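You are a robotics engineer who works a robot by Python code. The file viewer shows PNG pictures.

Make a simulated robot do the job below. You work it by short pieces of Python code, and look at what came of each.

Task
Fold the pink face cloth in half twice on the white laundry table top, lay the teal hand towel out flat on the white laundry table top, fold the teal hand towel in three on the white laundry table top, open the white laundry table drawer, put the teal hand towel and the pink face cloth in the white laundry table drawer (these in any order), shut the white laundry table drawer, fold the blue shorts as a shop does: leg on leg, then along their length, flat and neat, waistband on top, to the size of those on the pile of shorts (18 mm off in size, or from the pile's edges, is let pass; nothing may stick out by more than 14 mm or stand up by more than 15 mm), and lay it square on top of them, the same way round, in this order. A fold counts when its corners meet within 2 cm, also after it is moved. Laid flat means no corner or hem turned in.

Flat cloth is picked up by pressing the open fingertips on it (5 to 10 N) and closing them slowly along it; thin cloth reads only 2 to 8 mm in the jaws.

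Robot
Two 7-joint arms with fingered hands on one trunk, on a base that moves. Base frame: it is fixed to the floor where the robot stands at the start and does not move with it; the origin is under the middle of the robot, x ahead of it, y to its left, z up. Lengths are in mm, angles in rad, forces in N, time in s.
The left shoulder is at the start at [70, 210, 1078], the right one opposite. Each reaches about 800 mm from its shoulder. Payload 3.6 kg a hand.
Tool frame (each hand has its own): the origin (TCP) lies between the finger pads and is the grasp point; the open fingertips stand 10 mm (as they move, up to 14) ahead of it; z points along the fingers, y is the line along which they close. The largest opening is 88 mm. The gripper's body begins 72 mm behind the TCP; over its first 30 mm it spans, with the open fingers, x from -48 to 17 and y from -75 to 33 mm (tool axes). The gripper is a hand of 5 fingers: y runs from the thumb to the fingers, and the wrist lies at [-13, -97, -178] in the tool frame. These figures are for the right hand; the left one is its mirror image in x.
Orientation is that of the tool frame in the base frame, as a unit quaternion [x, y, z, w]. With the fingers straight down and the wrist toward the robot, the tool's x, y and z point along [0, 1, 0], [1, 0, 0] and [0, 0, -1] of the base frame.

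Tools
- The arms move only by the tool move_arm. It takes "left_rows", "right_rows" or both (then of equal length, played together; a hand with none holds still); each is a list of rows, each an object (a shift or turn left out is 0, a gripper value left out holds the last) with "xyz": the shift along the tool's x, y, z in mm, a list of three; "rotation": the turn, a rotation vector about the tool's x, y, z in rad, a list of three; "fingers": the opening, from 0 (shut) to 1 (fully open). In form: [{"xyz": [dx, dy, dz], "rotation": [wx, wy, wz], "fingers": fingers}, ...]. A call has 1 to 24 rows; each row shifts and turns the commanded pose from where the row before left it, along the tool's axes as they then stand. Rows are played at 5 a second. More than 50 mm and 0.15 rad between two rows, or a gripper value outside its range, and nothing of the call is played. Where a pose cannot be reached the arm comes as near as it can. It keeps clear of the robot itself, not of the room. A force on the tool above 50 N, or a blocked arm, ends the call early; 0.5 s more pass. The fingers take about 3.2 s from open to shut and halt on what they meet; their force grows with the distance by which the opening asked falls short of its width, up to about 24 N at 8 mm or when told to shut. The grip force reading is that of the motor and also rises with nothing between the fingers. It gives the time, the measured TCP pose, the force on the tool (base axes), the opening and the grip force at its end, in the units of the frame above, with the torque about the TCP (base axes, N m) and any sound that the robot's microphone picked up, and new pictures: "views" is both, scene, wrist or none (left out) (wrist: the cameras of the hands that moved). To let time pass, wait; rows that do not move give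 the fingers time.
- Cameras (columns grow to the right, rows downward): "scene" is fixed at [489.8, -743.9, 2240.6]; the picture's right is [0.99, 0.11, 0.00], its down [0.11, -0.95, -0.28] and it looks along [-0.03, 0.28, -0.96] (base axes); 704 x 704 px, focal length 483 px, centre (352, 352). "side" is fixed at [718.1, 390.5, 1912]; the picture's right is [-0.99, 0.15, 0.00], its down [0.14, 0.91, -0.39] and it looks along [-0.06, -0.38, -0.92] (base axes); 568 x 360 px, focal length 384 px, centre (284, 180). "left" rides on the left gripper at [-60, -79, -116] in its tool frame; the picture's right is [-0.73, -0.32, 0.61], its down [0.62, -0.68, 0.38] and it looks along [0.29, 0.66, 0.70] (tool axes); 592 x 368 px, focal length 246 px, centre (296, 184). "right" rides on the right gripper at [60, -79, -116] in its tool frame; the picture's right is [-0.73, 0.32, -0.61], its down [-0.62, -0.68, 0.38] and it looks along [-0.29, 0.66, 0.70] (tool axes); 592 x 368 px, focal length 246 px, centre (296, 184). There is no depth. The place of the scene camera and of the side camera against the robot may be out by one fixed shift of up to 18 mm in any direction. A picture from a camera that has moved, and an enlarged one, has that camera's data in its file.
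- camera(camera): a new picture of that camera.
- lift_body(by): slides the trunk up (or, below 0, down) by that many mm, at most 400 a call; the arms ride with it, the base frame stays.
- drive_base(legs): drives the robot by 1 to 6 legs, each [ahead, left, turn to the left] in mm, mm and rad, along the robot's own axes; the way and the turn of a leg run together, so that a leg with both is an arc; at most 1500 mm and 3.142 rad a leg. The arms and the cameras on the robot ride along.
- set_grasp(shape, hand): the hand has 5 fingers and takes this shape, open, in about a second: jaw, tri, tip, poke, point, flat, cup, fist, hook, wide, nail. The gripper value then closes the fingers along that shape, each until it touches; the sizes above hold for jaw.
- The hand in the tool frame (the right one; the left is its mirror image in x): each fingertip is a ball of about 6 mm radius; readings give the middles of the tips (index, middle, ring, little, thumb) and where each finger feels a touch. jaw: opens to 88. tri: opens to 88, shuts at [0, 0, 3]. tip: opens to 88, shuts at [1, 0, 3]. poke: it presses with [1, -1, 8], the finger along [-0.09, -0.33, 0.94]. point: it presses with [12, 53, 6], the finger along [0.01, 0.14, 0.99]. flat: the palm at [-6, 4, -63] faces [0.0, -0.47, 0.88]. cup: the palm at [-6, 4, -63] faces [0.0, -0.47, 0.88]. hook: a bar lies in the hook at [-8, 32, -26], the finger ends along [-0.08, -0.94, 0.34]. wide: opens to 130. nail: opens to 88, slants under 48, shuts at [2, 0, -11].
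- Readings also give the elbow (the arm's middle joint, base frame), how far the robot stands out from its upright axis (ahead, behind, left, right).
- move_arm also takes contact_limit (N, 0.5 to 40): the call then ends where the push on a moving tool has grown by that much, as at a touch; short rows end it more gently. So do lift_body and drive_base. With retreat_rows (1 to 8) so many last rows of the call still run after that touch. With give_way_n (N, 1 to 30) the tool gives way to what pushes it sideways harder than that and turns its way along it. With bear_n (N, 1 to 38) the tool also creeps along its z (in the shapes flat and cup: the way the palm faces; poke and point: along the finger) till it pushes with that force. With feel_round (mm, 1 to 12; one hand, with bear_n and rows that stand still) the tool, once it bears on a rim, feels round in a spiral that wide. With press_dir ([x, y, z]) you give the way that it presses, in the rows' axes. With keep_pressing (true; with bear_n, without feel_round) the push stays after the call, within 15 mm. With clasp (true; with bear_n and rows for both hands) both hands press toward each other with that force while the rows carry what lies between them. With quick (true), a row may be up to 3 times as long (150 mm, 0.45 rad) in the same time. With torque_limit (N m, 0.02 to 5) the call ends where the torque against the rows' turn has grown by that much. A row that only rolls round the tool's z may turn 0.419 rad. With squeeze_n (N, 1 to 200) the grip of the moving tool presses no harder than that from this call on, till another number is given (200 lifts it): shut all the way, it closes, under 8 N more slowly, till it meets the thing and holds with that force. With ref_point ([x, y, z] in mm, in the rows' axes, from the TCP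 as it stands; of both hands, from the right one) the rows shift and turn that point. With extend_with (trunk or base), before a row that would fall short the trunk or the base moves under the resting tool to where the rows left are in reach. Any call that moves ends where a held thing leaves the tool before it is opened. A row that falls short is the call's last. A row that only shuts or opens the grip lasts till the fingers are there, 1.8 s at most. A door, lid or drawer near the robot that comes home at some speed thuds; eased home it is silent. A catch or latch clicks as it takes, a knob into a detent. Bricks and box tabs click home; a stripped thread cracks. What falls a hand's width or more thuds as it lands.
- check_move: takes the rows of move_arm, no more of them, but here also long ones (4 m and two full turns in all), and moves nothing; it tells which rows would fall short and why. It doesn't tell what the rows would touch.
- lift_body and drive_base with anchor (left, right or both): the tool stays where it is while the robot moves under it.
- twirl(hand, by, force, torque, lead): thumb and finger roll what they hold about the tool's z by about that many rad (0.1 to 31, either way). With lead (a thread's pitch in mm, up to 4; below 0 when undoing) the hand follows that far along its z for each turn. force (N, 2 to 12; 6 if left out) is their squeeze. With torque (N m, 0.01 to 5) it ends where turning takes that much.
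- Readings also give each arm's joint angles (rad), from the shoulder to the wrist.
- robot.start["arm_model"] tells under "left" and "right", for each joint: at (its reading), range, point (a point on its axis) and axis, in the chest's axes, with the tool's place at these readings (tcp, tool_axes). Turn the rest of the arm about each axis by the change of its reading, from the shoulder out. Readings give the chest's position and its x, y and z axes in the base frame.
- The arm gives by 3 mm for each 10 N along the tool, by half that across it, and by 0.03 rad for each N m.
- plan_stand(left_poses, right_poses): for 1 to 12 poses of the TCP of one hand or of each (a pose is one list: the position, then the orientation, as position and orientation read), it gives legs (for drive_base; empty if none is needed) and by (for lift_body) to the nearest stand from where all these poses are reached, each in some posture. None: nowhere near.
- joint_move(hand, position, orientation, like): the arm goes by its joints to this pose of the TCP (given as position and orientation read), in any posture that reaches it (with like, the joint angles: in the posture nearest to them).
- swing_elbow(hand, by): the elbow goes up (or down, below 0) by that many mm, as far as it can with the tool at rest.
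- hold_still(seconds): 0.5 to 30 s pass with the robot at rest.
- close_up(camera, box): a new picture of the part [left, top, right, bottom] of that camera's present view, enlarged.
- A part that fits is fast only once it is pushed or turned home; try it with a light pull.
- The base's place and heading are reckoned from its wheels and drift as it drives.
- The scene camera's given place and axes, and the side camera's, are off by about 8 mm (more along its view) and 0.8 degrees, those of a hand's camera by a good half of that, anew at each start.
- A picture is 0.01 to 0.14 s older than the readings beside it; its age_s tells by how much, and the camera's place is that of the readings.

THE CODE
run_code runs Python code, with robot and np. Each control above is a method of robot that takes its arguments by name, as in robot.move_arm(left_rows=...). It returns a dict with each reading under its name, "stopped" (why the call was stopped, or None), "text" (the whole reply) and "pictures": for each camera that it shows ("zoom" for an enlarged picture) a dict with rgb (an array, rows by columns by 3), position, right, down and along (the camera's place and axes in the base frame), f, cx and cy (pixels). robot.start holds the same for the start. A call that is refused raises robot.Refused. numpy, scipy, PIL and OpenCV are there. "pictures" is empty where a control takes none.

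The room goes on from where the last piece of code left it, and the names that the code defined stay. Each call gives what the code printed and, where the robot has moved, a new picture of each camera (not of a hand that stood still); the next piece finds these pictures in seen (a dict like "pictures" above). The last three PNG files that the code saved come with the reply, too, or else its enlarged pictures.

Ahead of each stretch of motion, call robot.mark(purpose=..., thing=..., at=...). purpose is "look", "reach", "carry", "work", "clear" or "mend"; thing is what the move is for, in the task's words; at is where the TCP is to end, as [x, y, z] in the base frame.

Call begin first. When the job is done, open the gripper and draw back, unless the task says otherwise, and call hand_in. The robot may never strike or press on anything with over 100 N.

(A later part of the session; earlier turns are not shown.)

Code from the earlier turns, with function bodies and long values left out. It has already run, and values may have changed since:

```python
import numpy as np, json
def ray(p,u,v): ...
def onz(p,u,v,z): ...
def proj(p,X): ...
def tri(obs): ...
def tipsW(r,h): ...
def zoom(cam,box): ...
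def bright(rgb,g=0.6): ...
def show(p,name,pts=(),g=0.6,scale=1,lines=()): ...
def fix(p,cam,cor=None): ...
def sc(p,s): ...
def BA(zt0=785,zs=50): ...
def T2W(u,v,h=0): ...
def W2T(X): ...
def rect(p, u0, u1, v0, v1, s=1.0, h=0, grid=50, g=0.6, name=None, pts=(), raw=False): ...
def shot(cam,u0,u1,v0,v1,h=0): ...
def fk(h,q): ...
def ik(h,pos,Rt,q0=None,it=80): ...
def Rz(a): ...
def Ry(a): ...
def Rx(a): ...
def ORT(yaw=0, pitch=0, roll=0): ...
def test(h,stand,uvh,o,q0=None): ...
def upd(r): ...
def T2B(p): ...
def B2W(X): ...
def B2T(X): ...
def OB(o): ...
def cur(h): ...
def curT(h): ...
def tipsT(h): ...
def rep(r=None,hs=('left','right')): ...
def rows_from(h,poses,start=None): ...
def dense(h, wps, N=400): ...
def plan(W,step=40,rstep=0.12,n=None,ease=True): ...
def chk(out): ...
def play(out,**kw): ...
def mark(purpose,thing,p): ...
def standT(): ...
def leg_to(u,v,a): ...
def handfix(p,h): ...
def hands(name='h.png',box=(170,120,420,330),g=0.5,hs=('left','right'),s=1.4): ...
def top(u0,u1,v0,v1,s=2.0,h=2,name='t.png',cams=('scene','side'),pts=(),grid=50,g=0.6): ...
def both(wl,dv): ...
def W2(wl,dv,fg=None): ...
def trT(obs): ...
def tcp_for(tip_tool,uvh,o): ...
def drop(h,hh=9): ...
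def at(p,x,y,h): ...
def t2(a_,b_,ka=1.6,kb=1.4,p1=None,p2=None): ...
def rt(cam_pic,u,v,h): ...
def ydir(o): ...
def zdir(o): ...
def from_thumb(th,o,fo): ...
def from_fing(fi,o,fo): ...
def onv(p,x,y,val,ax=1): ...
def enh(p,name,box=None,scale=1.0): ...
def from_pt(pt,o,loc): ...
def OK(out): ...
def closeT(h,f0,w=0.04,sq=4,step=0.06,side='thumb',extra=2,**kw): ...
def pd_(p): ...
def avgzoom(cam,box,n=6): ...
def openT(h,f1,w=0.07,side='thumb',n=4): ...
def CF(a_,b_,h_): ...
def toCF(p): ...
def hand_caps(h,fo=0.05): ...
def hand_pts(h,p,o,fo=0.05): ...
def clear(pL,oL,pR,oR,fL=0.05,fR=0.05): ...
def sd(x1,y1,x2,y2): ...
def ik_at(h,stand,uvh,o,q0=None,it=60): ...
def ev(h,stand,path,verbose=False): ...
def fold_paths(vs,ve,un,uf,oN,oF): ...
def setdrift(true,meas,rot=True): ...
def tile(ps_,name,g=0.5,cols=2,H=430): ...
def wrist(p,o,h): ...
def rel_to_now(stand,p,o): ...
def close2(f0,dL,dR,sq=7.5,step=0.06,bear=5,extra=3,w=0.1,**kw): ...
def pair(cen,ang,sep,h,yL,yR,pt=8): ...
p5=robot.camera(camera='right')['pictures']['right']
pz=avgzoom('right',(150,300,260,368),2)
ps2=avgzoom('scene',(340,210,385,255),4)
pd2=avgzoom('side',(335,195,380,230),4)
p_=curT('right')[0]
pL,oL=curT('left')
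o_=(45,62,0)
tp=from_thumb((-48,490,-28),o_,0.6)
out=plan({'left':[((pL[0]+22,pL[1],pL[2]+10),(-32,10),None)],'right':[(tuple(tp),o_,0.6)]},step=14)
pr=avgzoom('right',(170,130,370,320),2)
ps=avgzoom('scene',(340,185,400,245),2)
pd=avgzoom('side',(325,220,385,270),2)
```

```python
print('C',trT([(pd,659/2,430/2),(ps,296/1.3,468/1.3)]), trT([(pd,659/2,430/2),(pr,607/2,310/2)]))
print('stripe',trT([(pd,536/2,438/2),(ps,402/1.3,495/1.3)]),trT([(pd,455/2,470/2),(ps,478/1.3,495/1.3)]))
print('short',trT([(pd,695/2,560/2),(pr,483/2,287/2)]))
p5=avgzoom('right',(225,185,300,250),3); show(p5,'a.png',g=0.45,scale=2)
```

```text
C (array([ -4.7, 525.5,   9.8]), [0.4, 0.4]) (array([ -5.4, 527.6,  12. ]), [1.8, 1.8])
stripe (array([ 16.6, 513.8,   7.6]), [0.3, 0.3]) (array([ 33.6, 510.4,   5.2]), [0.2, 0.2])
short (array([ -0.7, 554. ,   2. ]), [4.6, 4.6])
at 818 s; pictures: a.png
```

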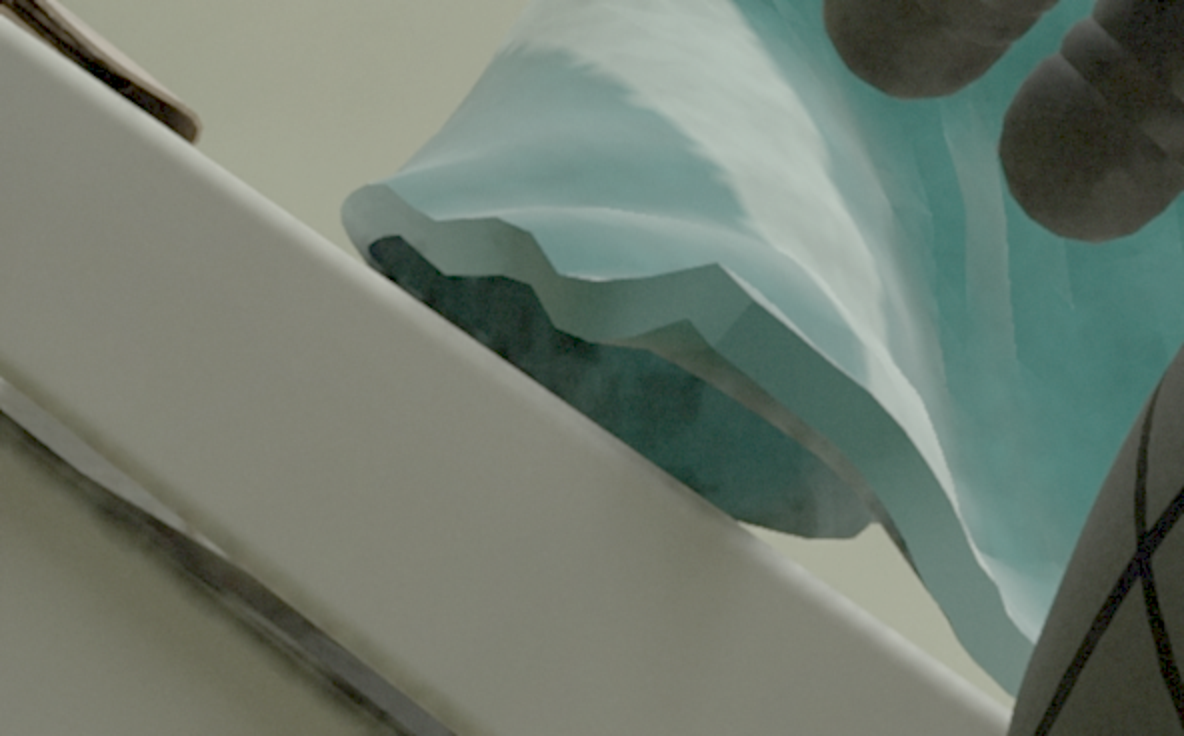

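```python
pL,oL=curT('left')
mark('mend','teal hand towel',(pL[0]-32,pL[1],pL[2]-14))
out=plan({'left':[((pL[0]-32,pL[1]-2,pL[2]-14),(-32,10),None)]},step=8)
if OK(out): r=play(out); rep(r,('left',))
pr=avgzoom('right',(190,160,330,290),2); show(pr,'a.png',g=0.45,scale=2)
ps=avgzoom('scene',(340,185,400,245),2); show(ps,'b.png',g=0.5,scale=1.3)
pd=avgzoom('side',(325,220,385,270),2); show(pd,'c.png',g=0.5,scale=2)
```

```text
7 rows: every row is in reach
left fingertips at the last pose, as now bent (base frame): [[596.0, 258.0, 1087.0], [596.0, 272.0, 1088.0], [595.0, 287.0, 1089.0], [596.0, 300.0, 1099.0], [581.0, 264.0, 1086.0]]
left T [145.7 564.8 308.2] o [-32.    9.9  -0. ] F [1.5, 1.4, 0.4] w 8.4 g 8.4 q [ 2.    0.59 -1.64  1.51  1.6  -1.    0.44]
t 820.1 chest z 1073.5
at 821 s; pictures: scene, left, side, a.png, b.png, c.png
```

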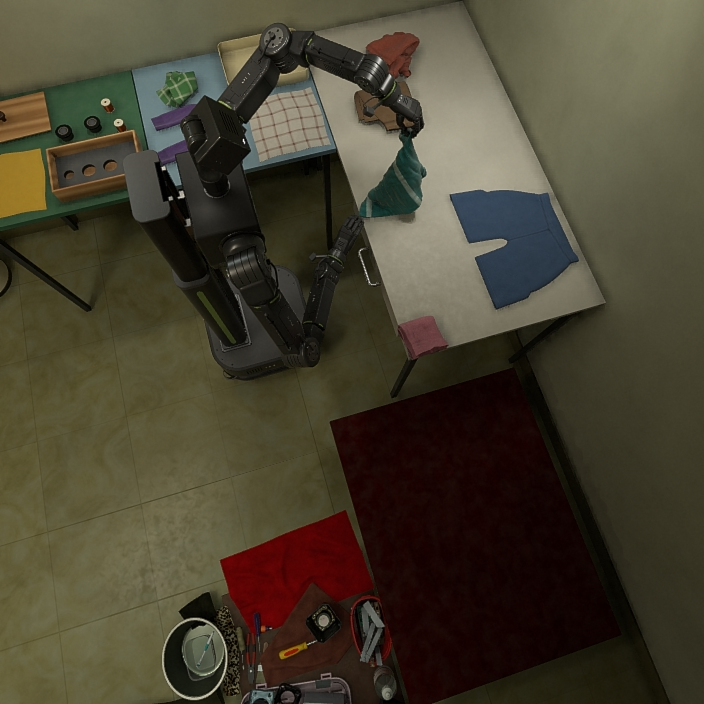

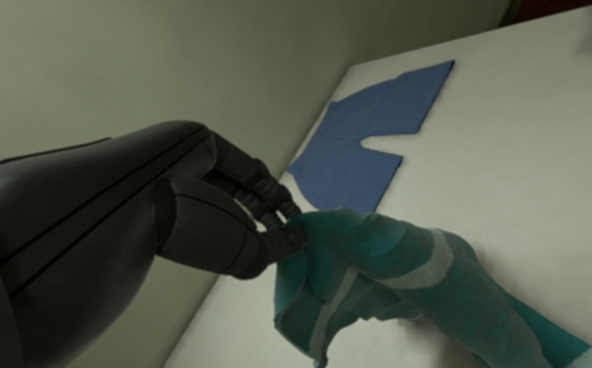

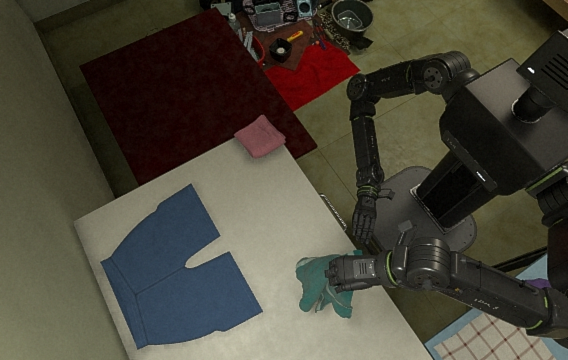

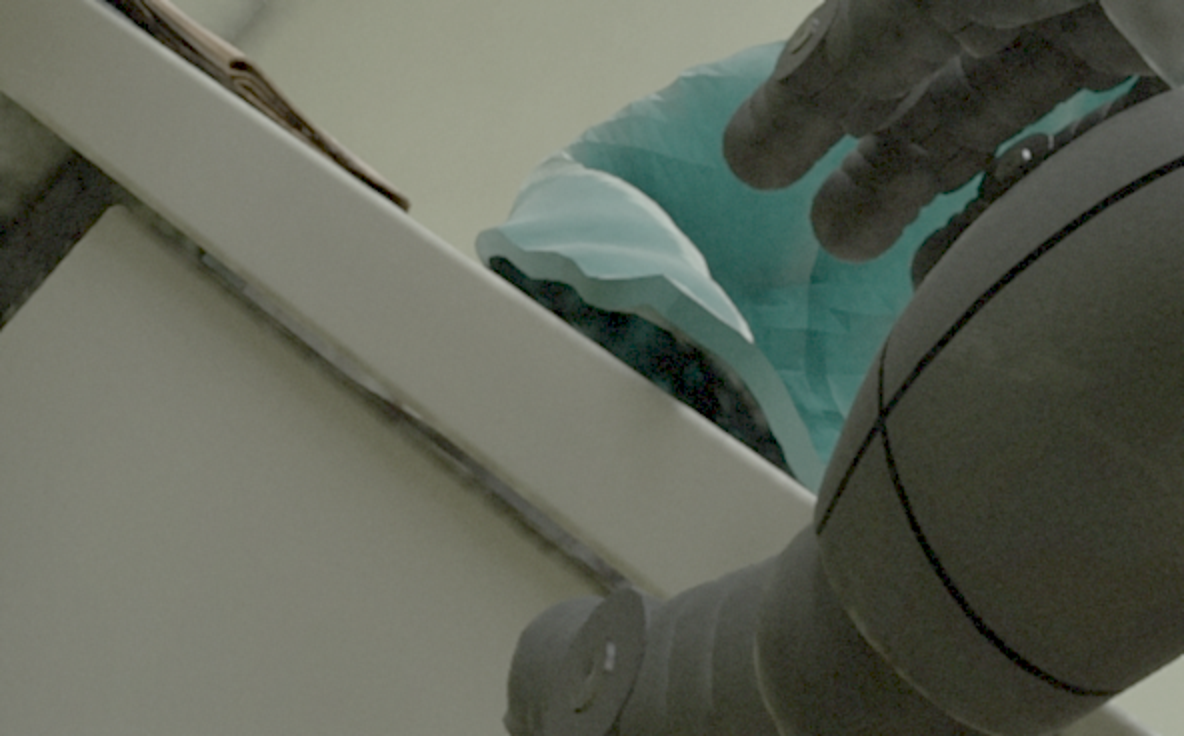

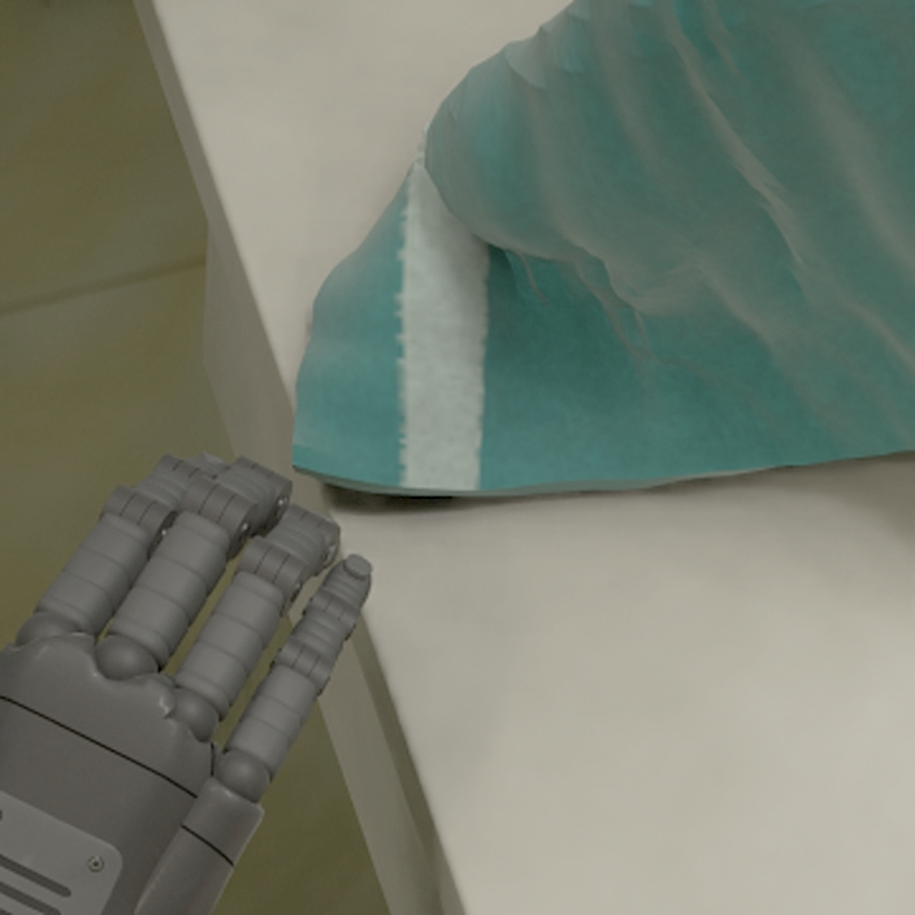

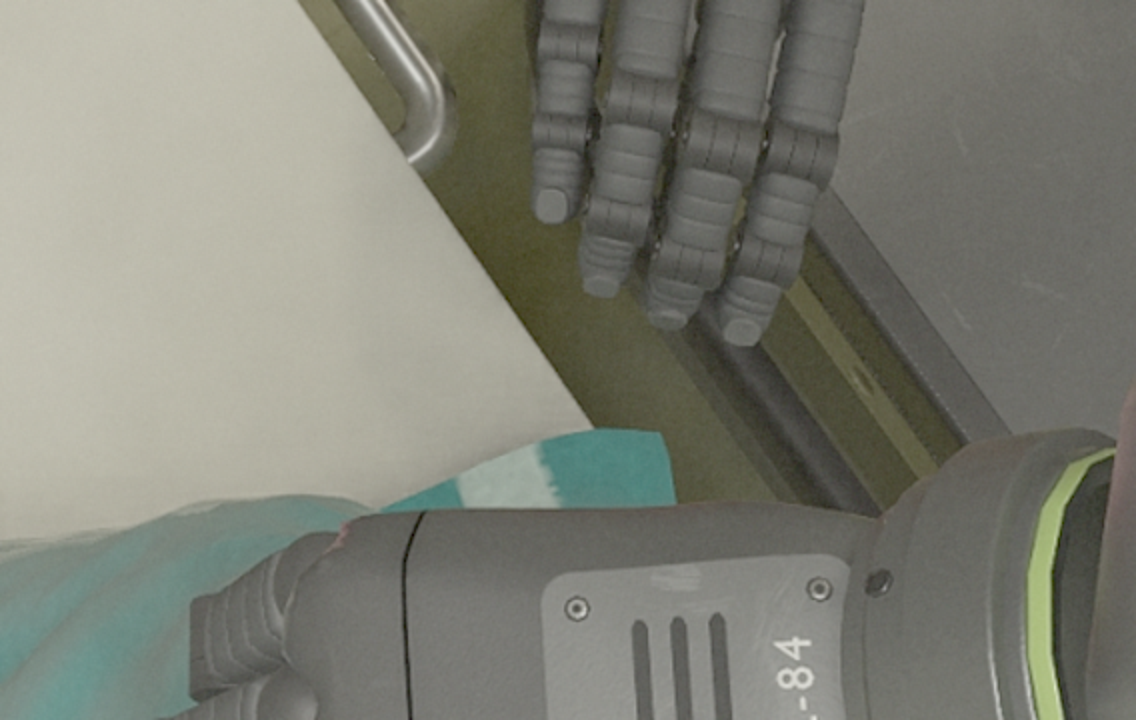

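```python
o_=(25,50,0)
t1=from_fing((12,520,32),o_,0.5); t2=from_fing((24,527,22),o_,0.5); t3=from_fing((24,527,13),o_,0.5); print(t1,t2,t3)
mark('reach','teal hand towel',t3)
out=plan({'right':[(tuple(t1),(30,54,0),0.5),(tuple(t2),o_,0.5),(tuple(t3),o_,0.5)]},step=14)
if OK(out):
    r=play(out); rep(r,('right',)); print(tipsT('right'))
    r=robot.move_arm(right_rows=[{}]*5,bear_n=3.5,press_dir=pd_(50)); upd(r); rep(r,('right',)); print(tipsT('right'),r.get('right_touch'))
hands(hs=('right',),box=(190,140,370,310),s=2)
```

```text
[ -6.395 511.422  12.479] [  5.605 518.422   2.479] [  5.605 518.422  -6.521]
7 rows: every row is in reach
right fingertips at the last pose, as now bent (base frame): [[487.0, 190.0, 796.0], [497.0, 181.0, 796.0], [506.0, 170.0, 798.0], [511.0, 156.0, 806.0], [462.0, 155.0, 747.0]]
right T [  5.1 519.3  -6.7] o [25.1 50.  -0. ] F [0.9, -0.2, -0.9] w 44.4 g 0.0 q [ 0.26  0.49 -1.06  2.02 -0.88 -0.72  1.32]
t 823.6 chest z 1073.5
[[ 21.345 532.959  13.313]
 [ 27.483 520.263  12.907]
 [ 31.129 506.734  15.61 ]
 [ 31.308 491.473  22.875]
 [-10.109 512.039 -30.661]]
right T [  4.9 518.6 -12. ] o [25.1 50.2  0. ] F [-0.1, -0.5, 2.7] w 45.3 g 0.3 q [ 0.25  0.48 -1.06  2.   -0.91 -0.7   1.34]
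t 825.3 chest z 1073.5
[[ 21.607 532.362   8.519]
 [ 27.119 519.704   8.192]
 [ 30.796 506.072  10.373]
 [ 30.973 490.792  17.599]
 [-10.279 511.432 -36.036]] None
at 825 s; pictures: scene, right, side, h.png
```

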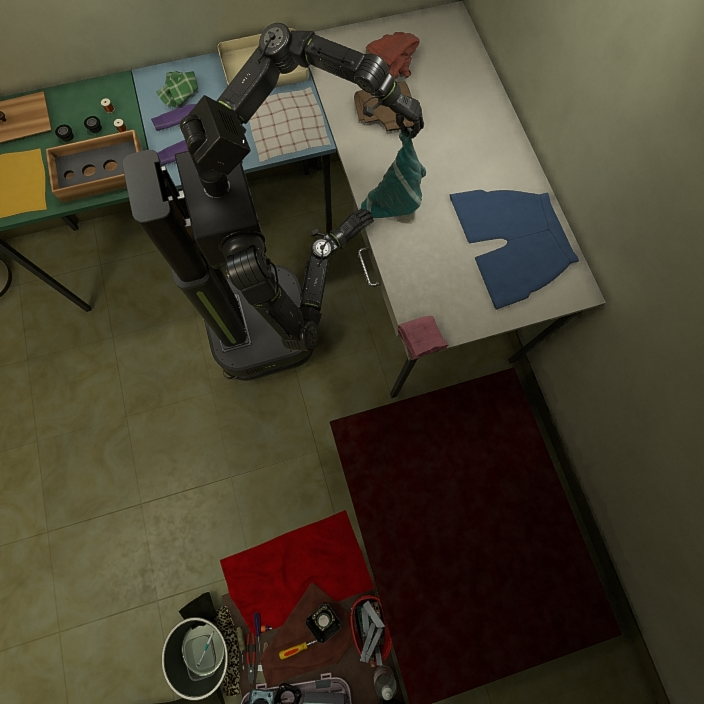

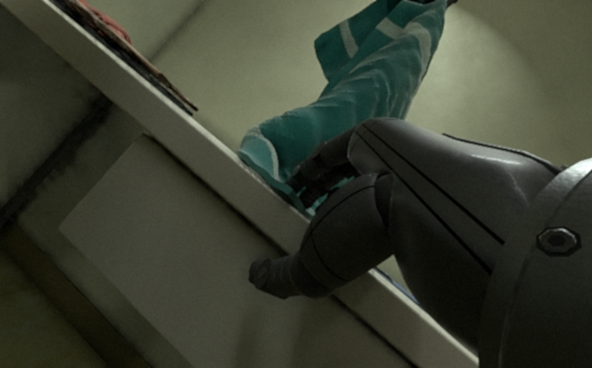

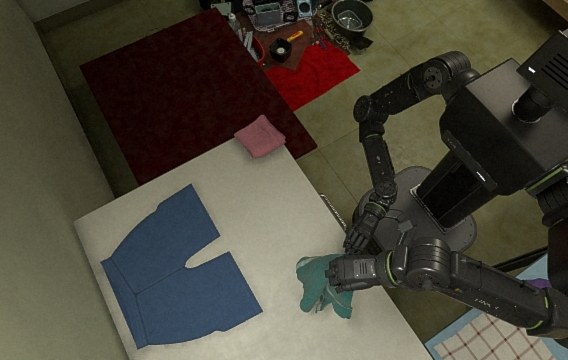

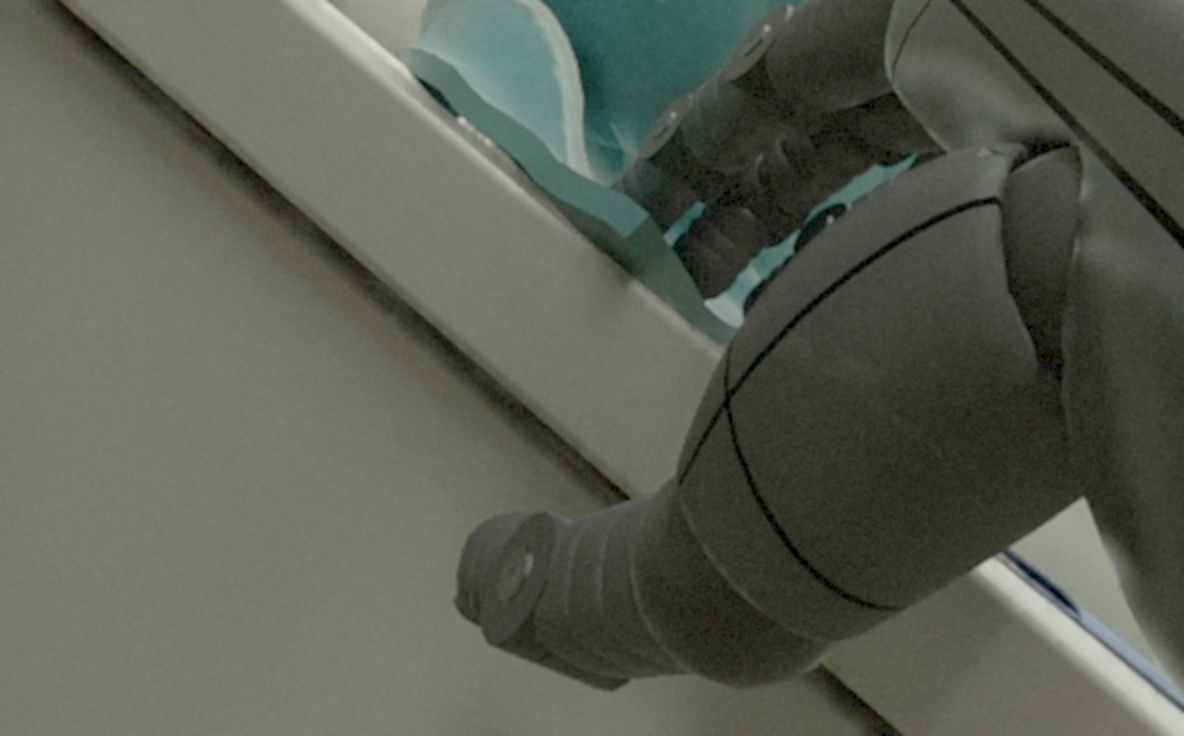

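```python
Rm=ORT(*curT('right')[1])
mark('work','teal hand towel',(-13,519,-12))
rows=[{'xyz':[float(x) for x in Rm.T@np.array([-3.6,0,0])]} for _ in range(5)]+[{}]
r=robot.move_arm(right_rows=rows,bear_n=3,press_dir=pd_(50)); upd(r); rep(r,('right',)); print(tipsT('right'))
p,o=curT('right')
out=plan({'right':[((p[0],p[1],p[2]+12),(25,52),0.5)]},step=7)
if OK(out): r=play(out); rep(r,('right',))
pr=avgzoom('right',(190,140,370,310),2); show(pr,'a.png',g=0.45,scale=2)
ps=avgzoom('scene',(340,185,400,245),2); show(ps,'b.png',g=0.5,scale=1.3)
```

```text
right T [-12.7 518.1 -11.3] o [25.1 50.2 -0. ] F [2.6, 0.5, 3.8] w 44.1 g 0.0 q [ 0.2   0.5  -1.06  2.04 -0.94 -0.72  1.33]
t 826.8 chest z 1073.5
[[  3.151 530.6     8.107]
 [  9.202 517.975   8.906]
 [ 13.17  505.482  11.1  ]
 [ 13.305 490.206  18.335]
 [-27.858 510.912 -35.342]]
4 rows: every row is in reach
right fingertips at the last pose, as now bent (base frame): [[468.0, 181.0, 799.0], [478.0, 171.0, 799.0], [488.0, 161.0, 802.0], [492.0, 147.0, 809.0], [447.0, 151.0, 755.0]]
right T [-12.5 518.3  -1. ] o [24.9 51.6  0.2] F [1.4, -0.8, -1.5] w 43.5 g 0.1 q [ 0.2   0.49 -1.05  2.06 -0.95 -0.72  1.33]
t 828.3 chest z 1073.5
at 828 s; pictures: scene, right, side, a.png, b.png
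```

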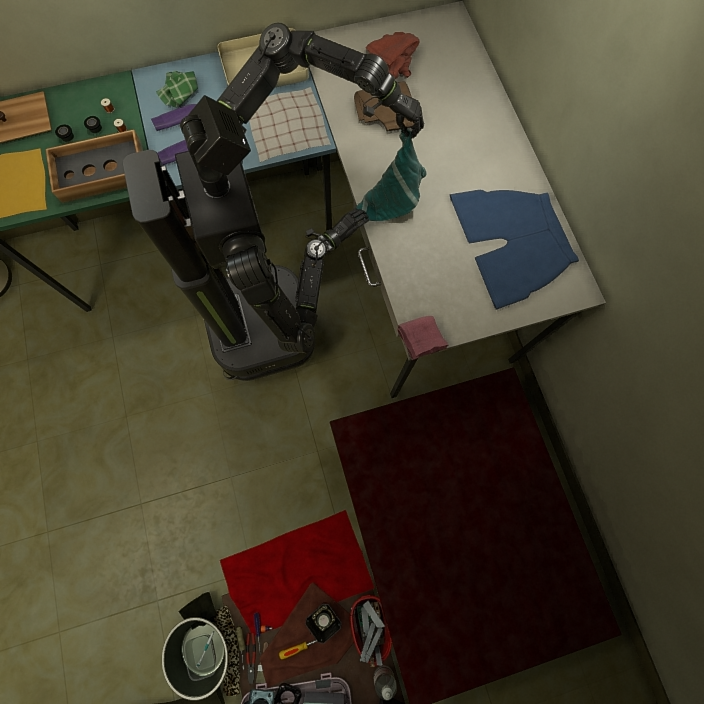

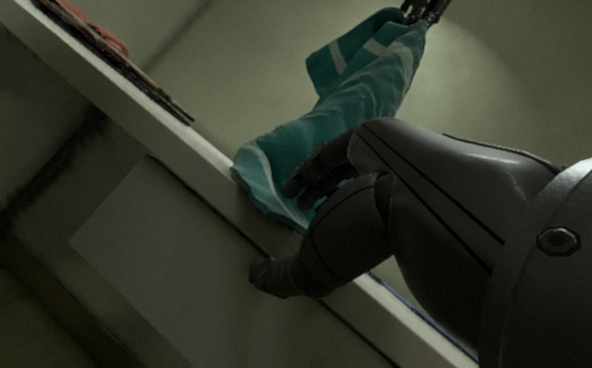

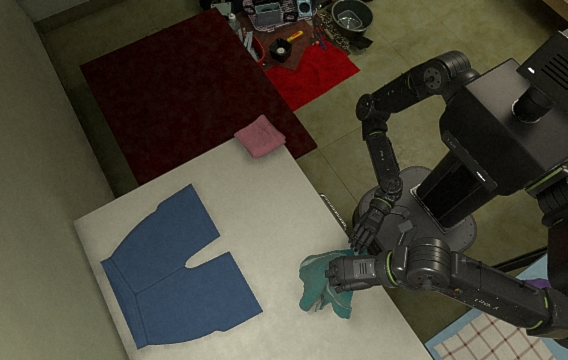

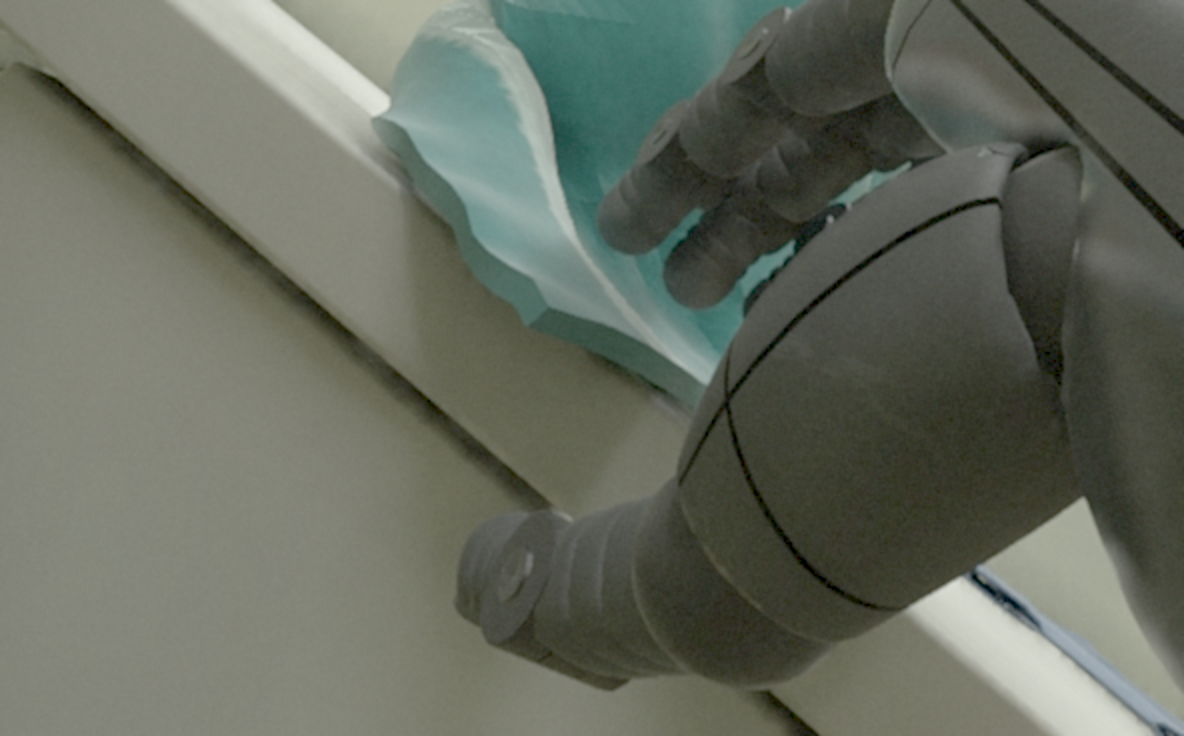

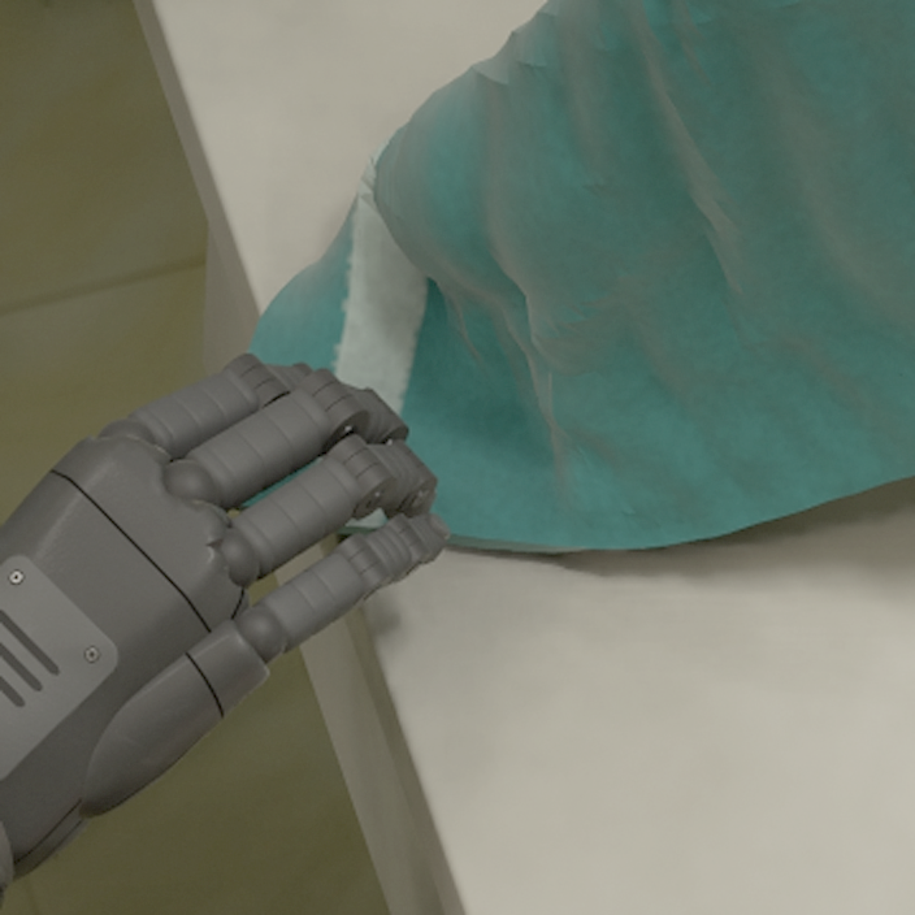

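```python
for uu in (-18,-22,-26): print(onv(pr,537/2,317/2,uu,0))
pd=avgzoom('side',(325,220,385,270),2); show(pd,'c.png',g=0.5,scale=2)
print(at(ps,345/1.3,530/1.3,5),at(ps,255/1.3,330/1.3,5))
```

```text
[-18.  531.1  -0.3]
[-22.  530.5   0. ]
[-26.  529.9   0.4]
[  2.5 510.1   5. ] [ -2.1 564.4   5. ]
at 828 s; pictures: c.png
```

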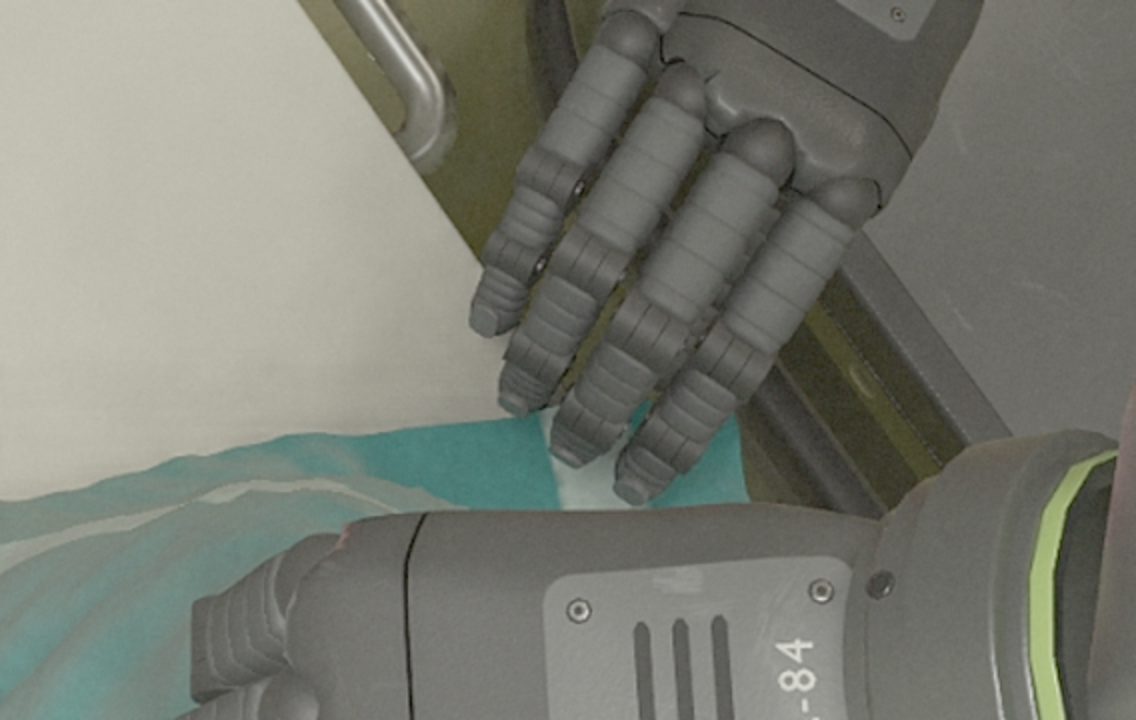

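```python
o_=(14,55,0)
t1=from_thumb((-16,526,-20),o_,0.5); t2=from_thumb((-6.5,532,-16),o_,0.5); t3=from_thumb((-6.5,532,-6),o_,0.36)
out=plan({'right':[(tuple(t1),o_,0.5),(tuple(t2),o_,0.5),(tuple(t3),o_,0.36)]},n=7)
mark('reach','teal hand towel',t3)
if OK(out):
    r=play(out,contact_limit=5); rep(r,('right',)); print(r['stopped'],tipsT('right'))
hands(hs=('right',),box=(190,140,370,310),s=2)
```

```text
7 rows: every row is in reach
right fingertips at the last pose, as now bent (base frame): [[479.0, 199.0, 814.0], [488.0, 188.0, 814.0], [494.0, 176.0, 818.0], [496.0, 161.0, 824.0], [455.0, 175.0, 769.0]]
right T [  3.7 535.2  13.6] o [14.2 55.  -0. ] F [1.0, -0.7, -1.6] w 31.8 g 0.0 q [ 0.17  0.3  -1.03  1.98 -1.12 -0.87  1.31]
t 830.8 chest z 1073.5
None [[ 17.    543.731  29.448]
 [ 20.358 530.449  29.088]
 [ 19.888 516.299  29.403]
 [ 16.134 501.628  37.536]
 [ -6.936 533.227  -5.234]]
at 831 s; pictures: scene, right, side, h.png
```

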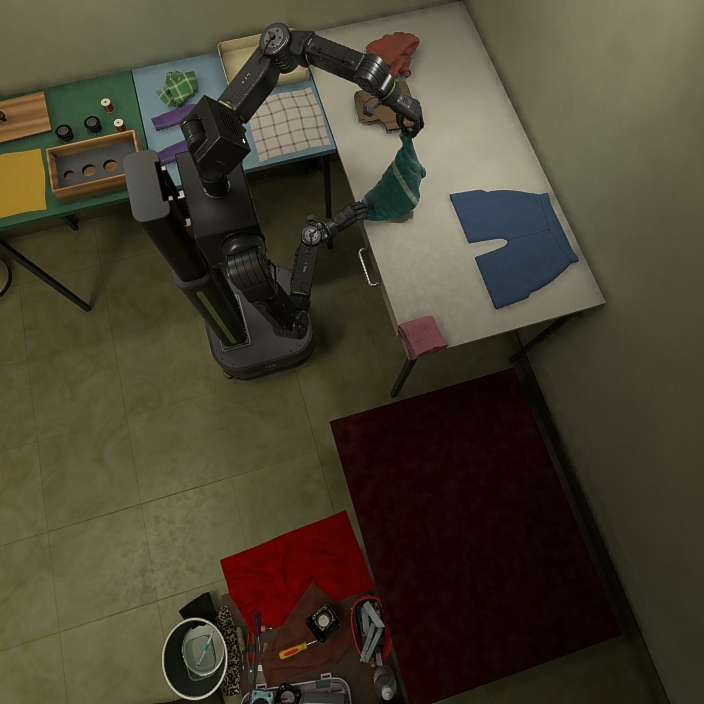

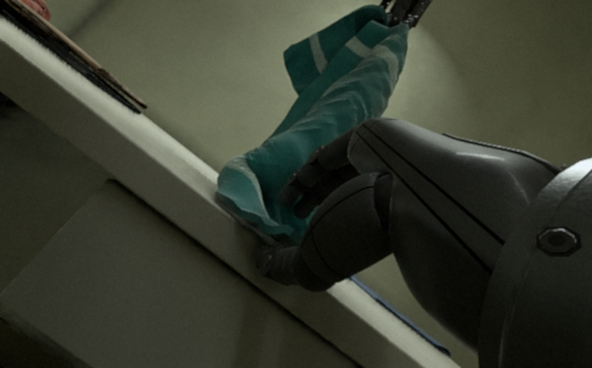

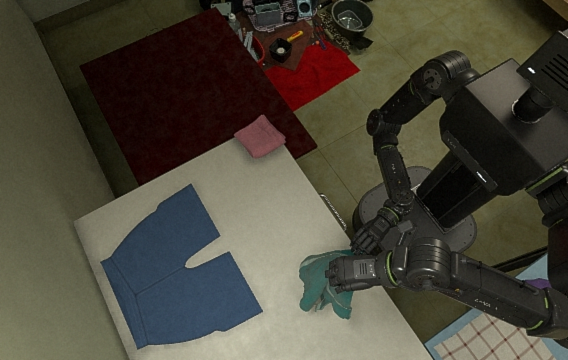

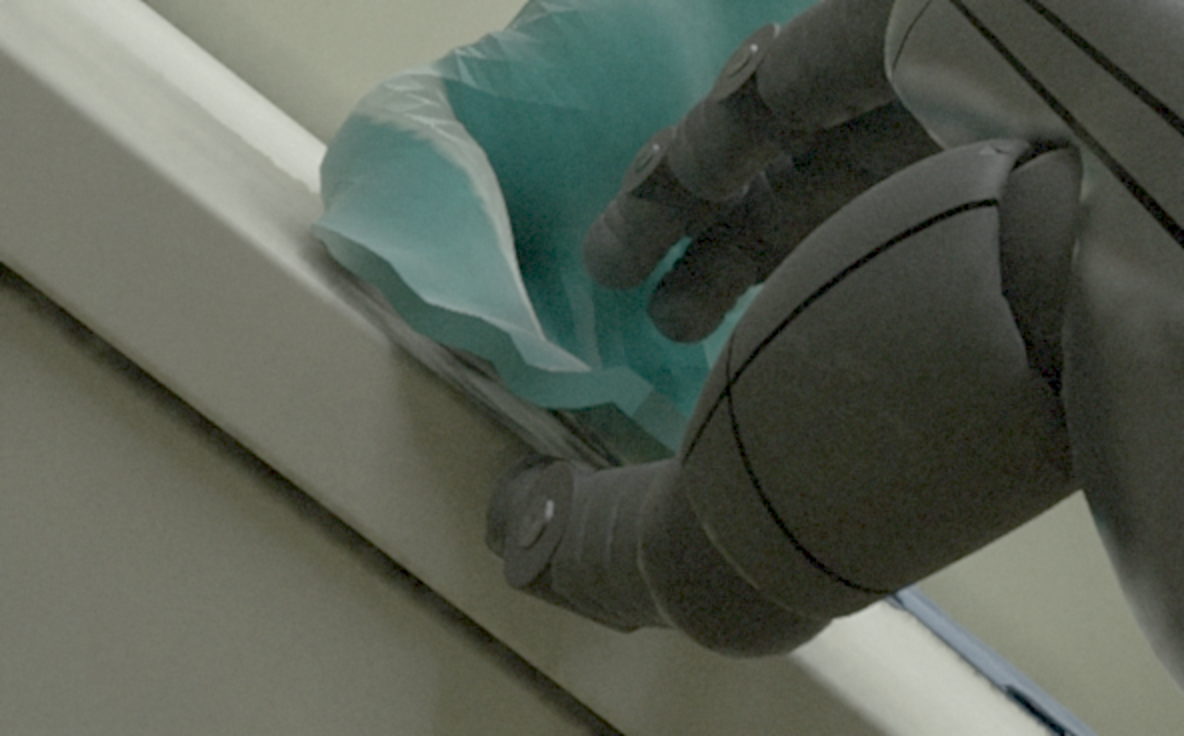

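```python
def close_rows(h_,f0,dth,side='thumb',step=0.06,extra=2,w=0.05):
    fs=list(np.arange(f0-step,0,-step))+[0.0]*(1+extra); Rm=ORT(*curT(h_)[1]); fp=f0; rows=[]
    sg={'thumb':-1,'finger':1,'mid':0}[side]
    for ff in fs:
        df=max(fp,w)-max(ff,w); fp=ff
        x=Rm.T@np.array(dth,float)*df/(f0-w)+np.array([0,sg*44*df,0])
        rows.append({'xyz':[float(q) for q in x],'fingers':float(max(ff,0))})
    return rows
mark('work','teal hand towel',(-1,534,12))
r=robot.move_arm(right_rows=close_rows('right',0.36,(1.5,0,10)),squeeze_n=6); upd(r); rep(r,('right',)); print(tipsT('right'))
hands(hs=('right',),box=(210,160,350,290),s=2)
```

```text
right T [ -2.7 533.3  12.4] o [14.1 55.   0.2] F [0.5, -1.0, -1.6] w 0.0 g 6.2 q [ 0.15  0.31 -1.03  1.99 -1.14 -0.87  1.31]
t 833.5 chest z 1073.5
[[  1.447 539.805  14.117]
 [  4.042 524.579  11.778]
 [  3.182 511.463  10.815]
 [ -2.165 496.049  18.172]
 [ -5.752 532.428   1.709]]
at 834 s; pictures: scene, right, side, h.png
```

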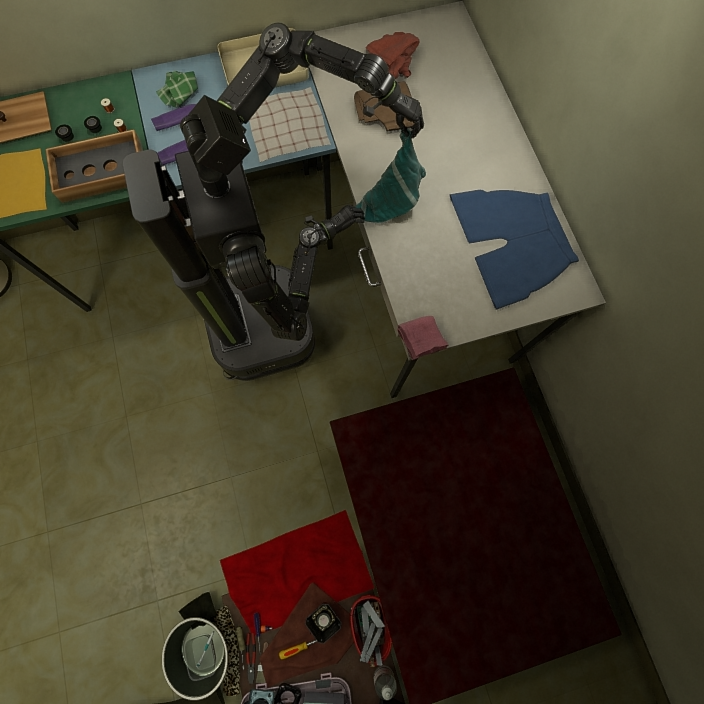

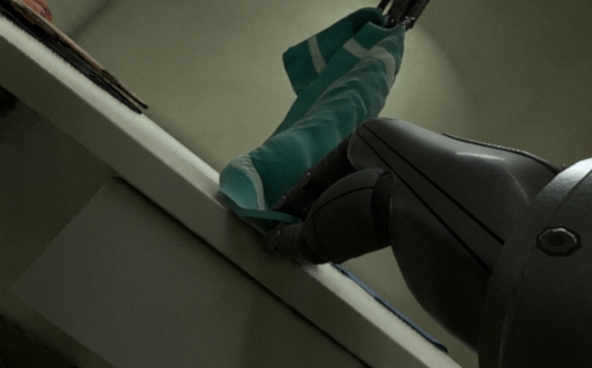

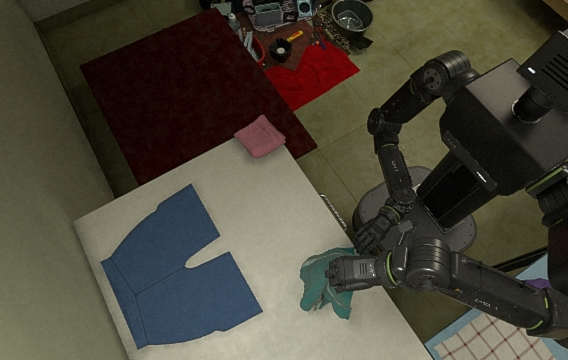

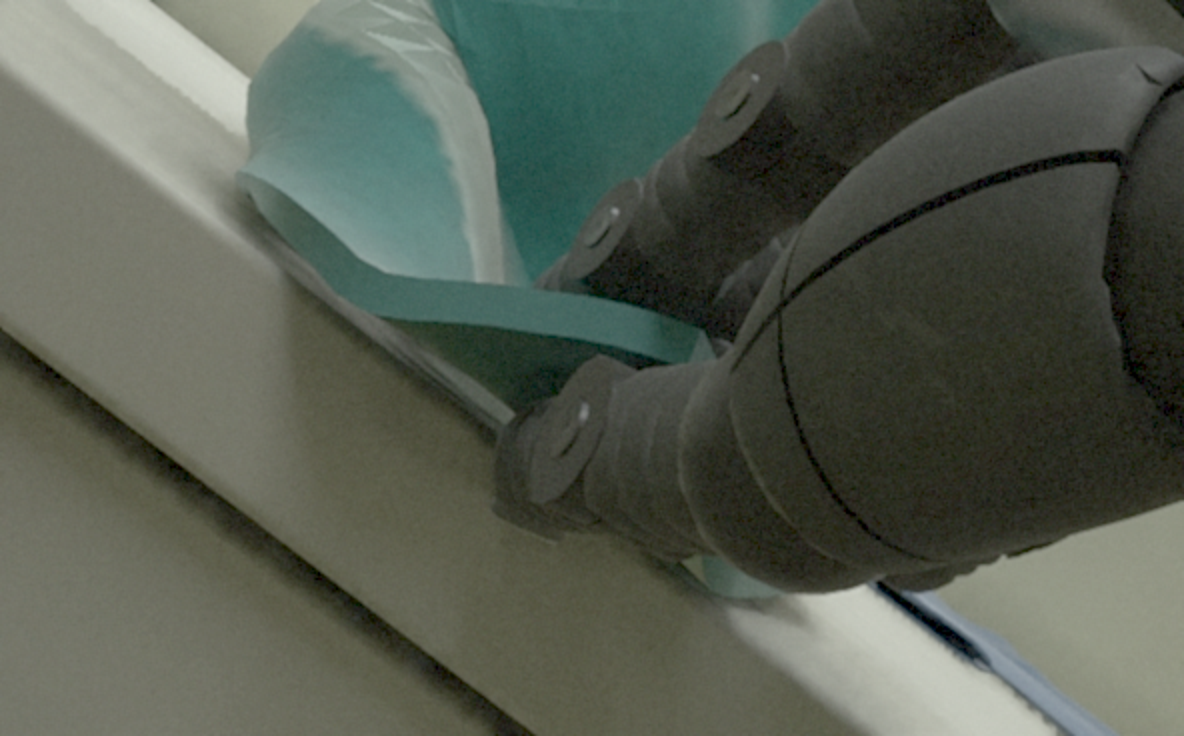

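```python
mark('carry','teal hand towel',(125,400,370))
out=plan({'right':[((0,520,45),(16,52),None),((55,440,200),(30,38),None),((125,400,370),(40,25),None)],
          'left':[((148,570,305),(-32,10),None),((175,600,275),(-35,10),None),((195,600,215),(-38,10),None)]},step=28)
if OK(out): r=play(out); rep(r); print(r['stopped'])
p3=robot.camera(camera='left')['pictures']['left']; p2=robot.camera(camera='right')['pictures']['right']
show(p3,'a.png',g=0.5,scale=1.7); show(p2,'b.png',g=0.5,scale=1.7)
```

```text
19 rows: every row is in reach
left fingertips at the last pose, as now bent (base frame): [[629.0, 309.0, 994.0], [630.0, 323.0, 994.0], [631.0, 337.0, 996.0], [633.0, 350.0, 1006.0], [615.0, 315.0, 993.0]]
right fingertips at the last pose, as now bent (base frame): [[629.0, 114.0, 1149.0], [641.0, 104.0, 1148.0], [651.0, 95.0, 1150.0], [660.0, 85.0, 1160.0], [627.0, 99.0, 1143.0]]
left T [196.  597.2 215.4] o [-37.9  10.3   0.3] F [0.1, 0.8, 0.3] w 8.4 g 8.1 q [ 1.78  0.61 -1.64  1.36  1.64 -0.83  0.11]
right T [124.2 399.2 370.8] o [39.9 25.2 -0. ] F [-0.3, 0.0, -1.1] w 0.0 g 6.0 q [ 1.52  0.67 -0.84  1.68  1.31 -1.22  0.26]
t 838.8 chest z 1074.6
None
at 839 s; pictures: scene, right, left, side, a.png, b.png
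```

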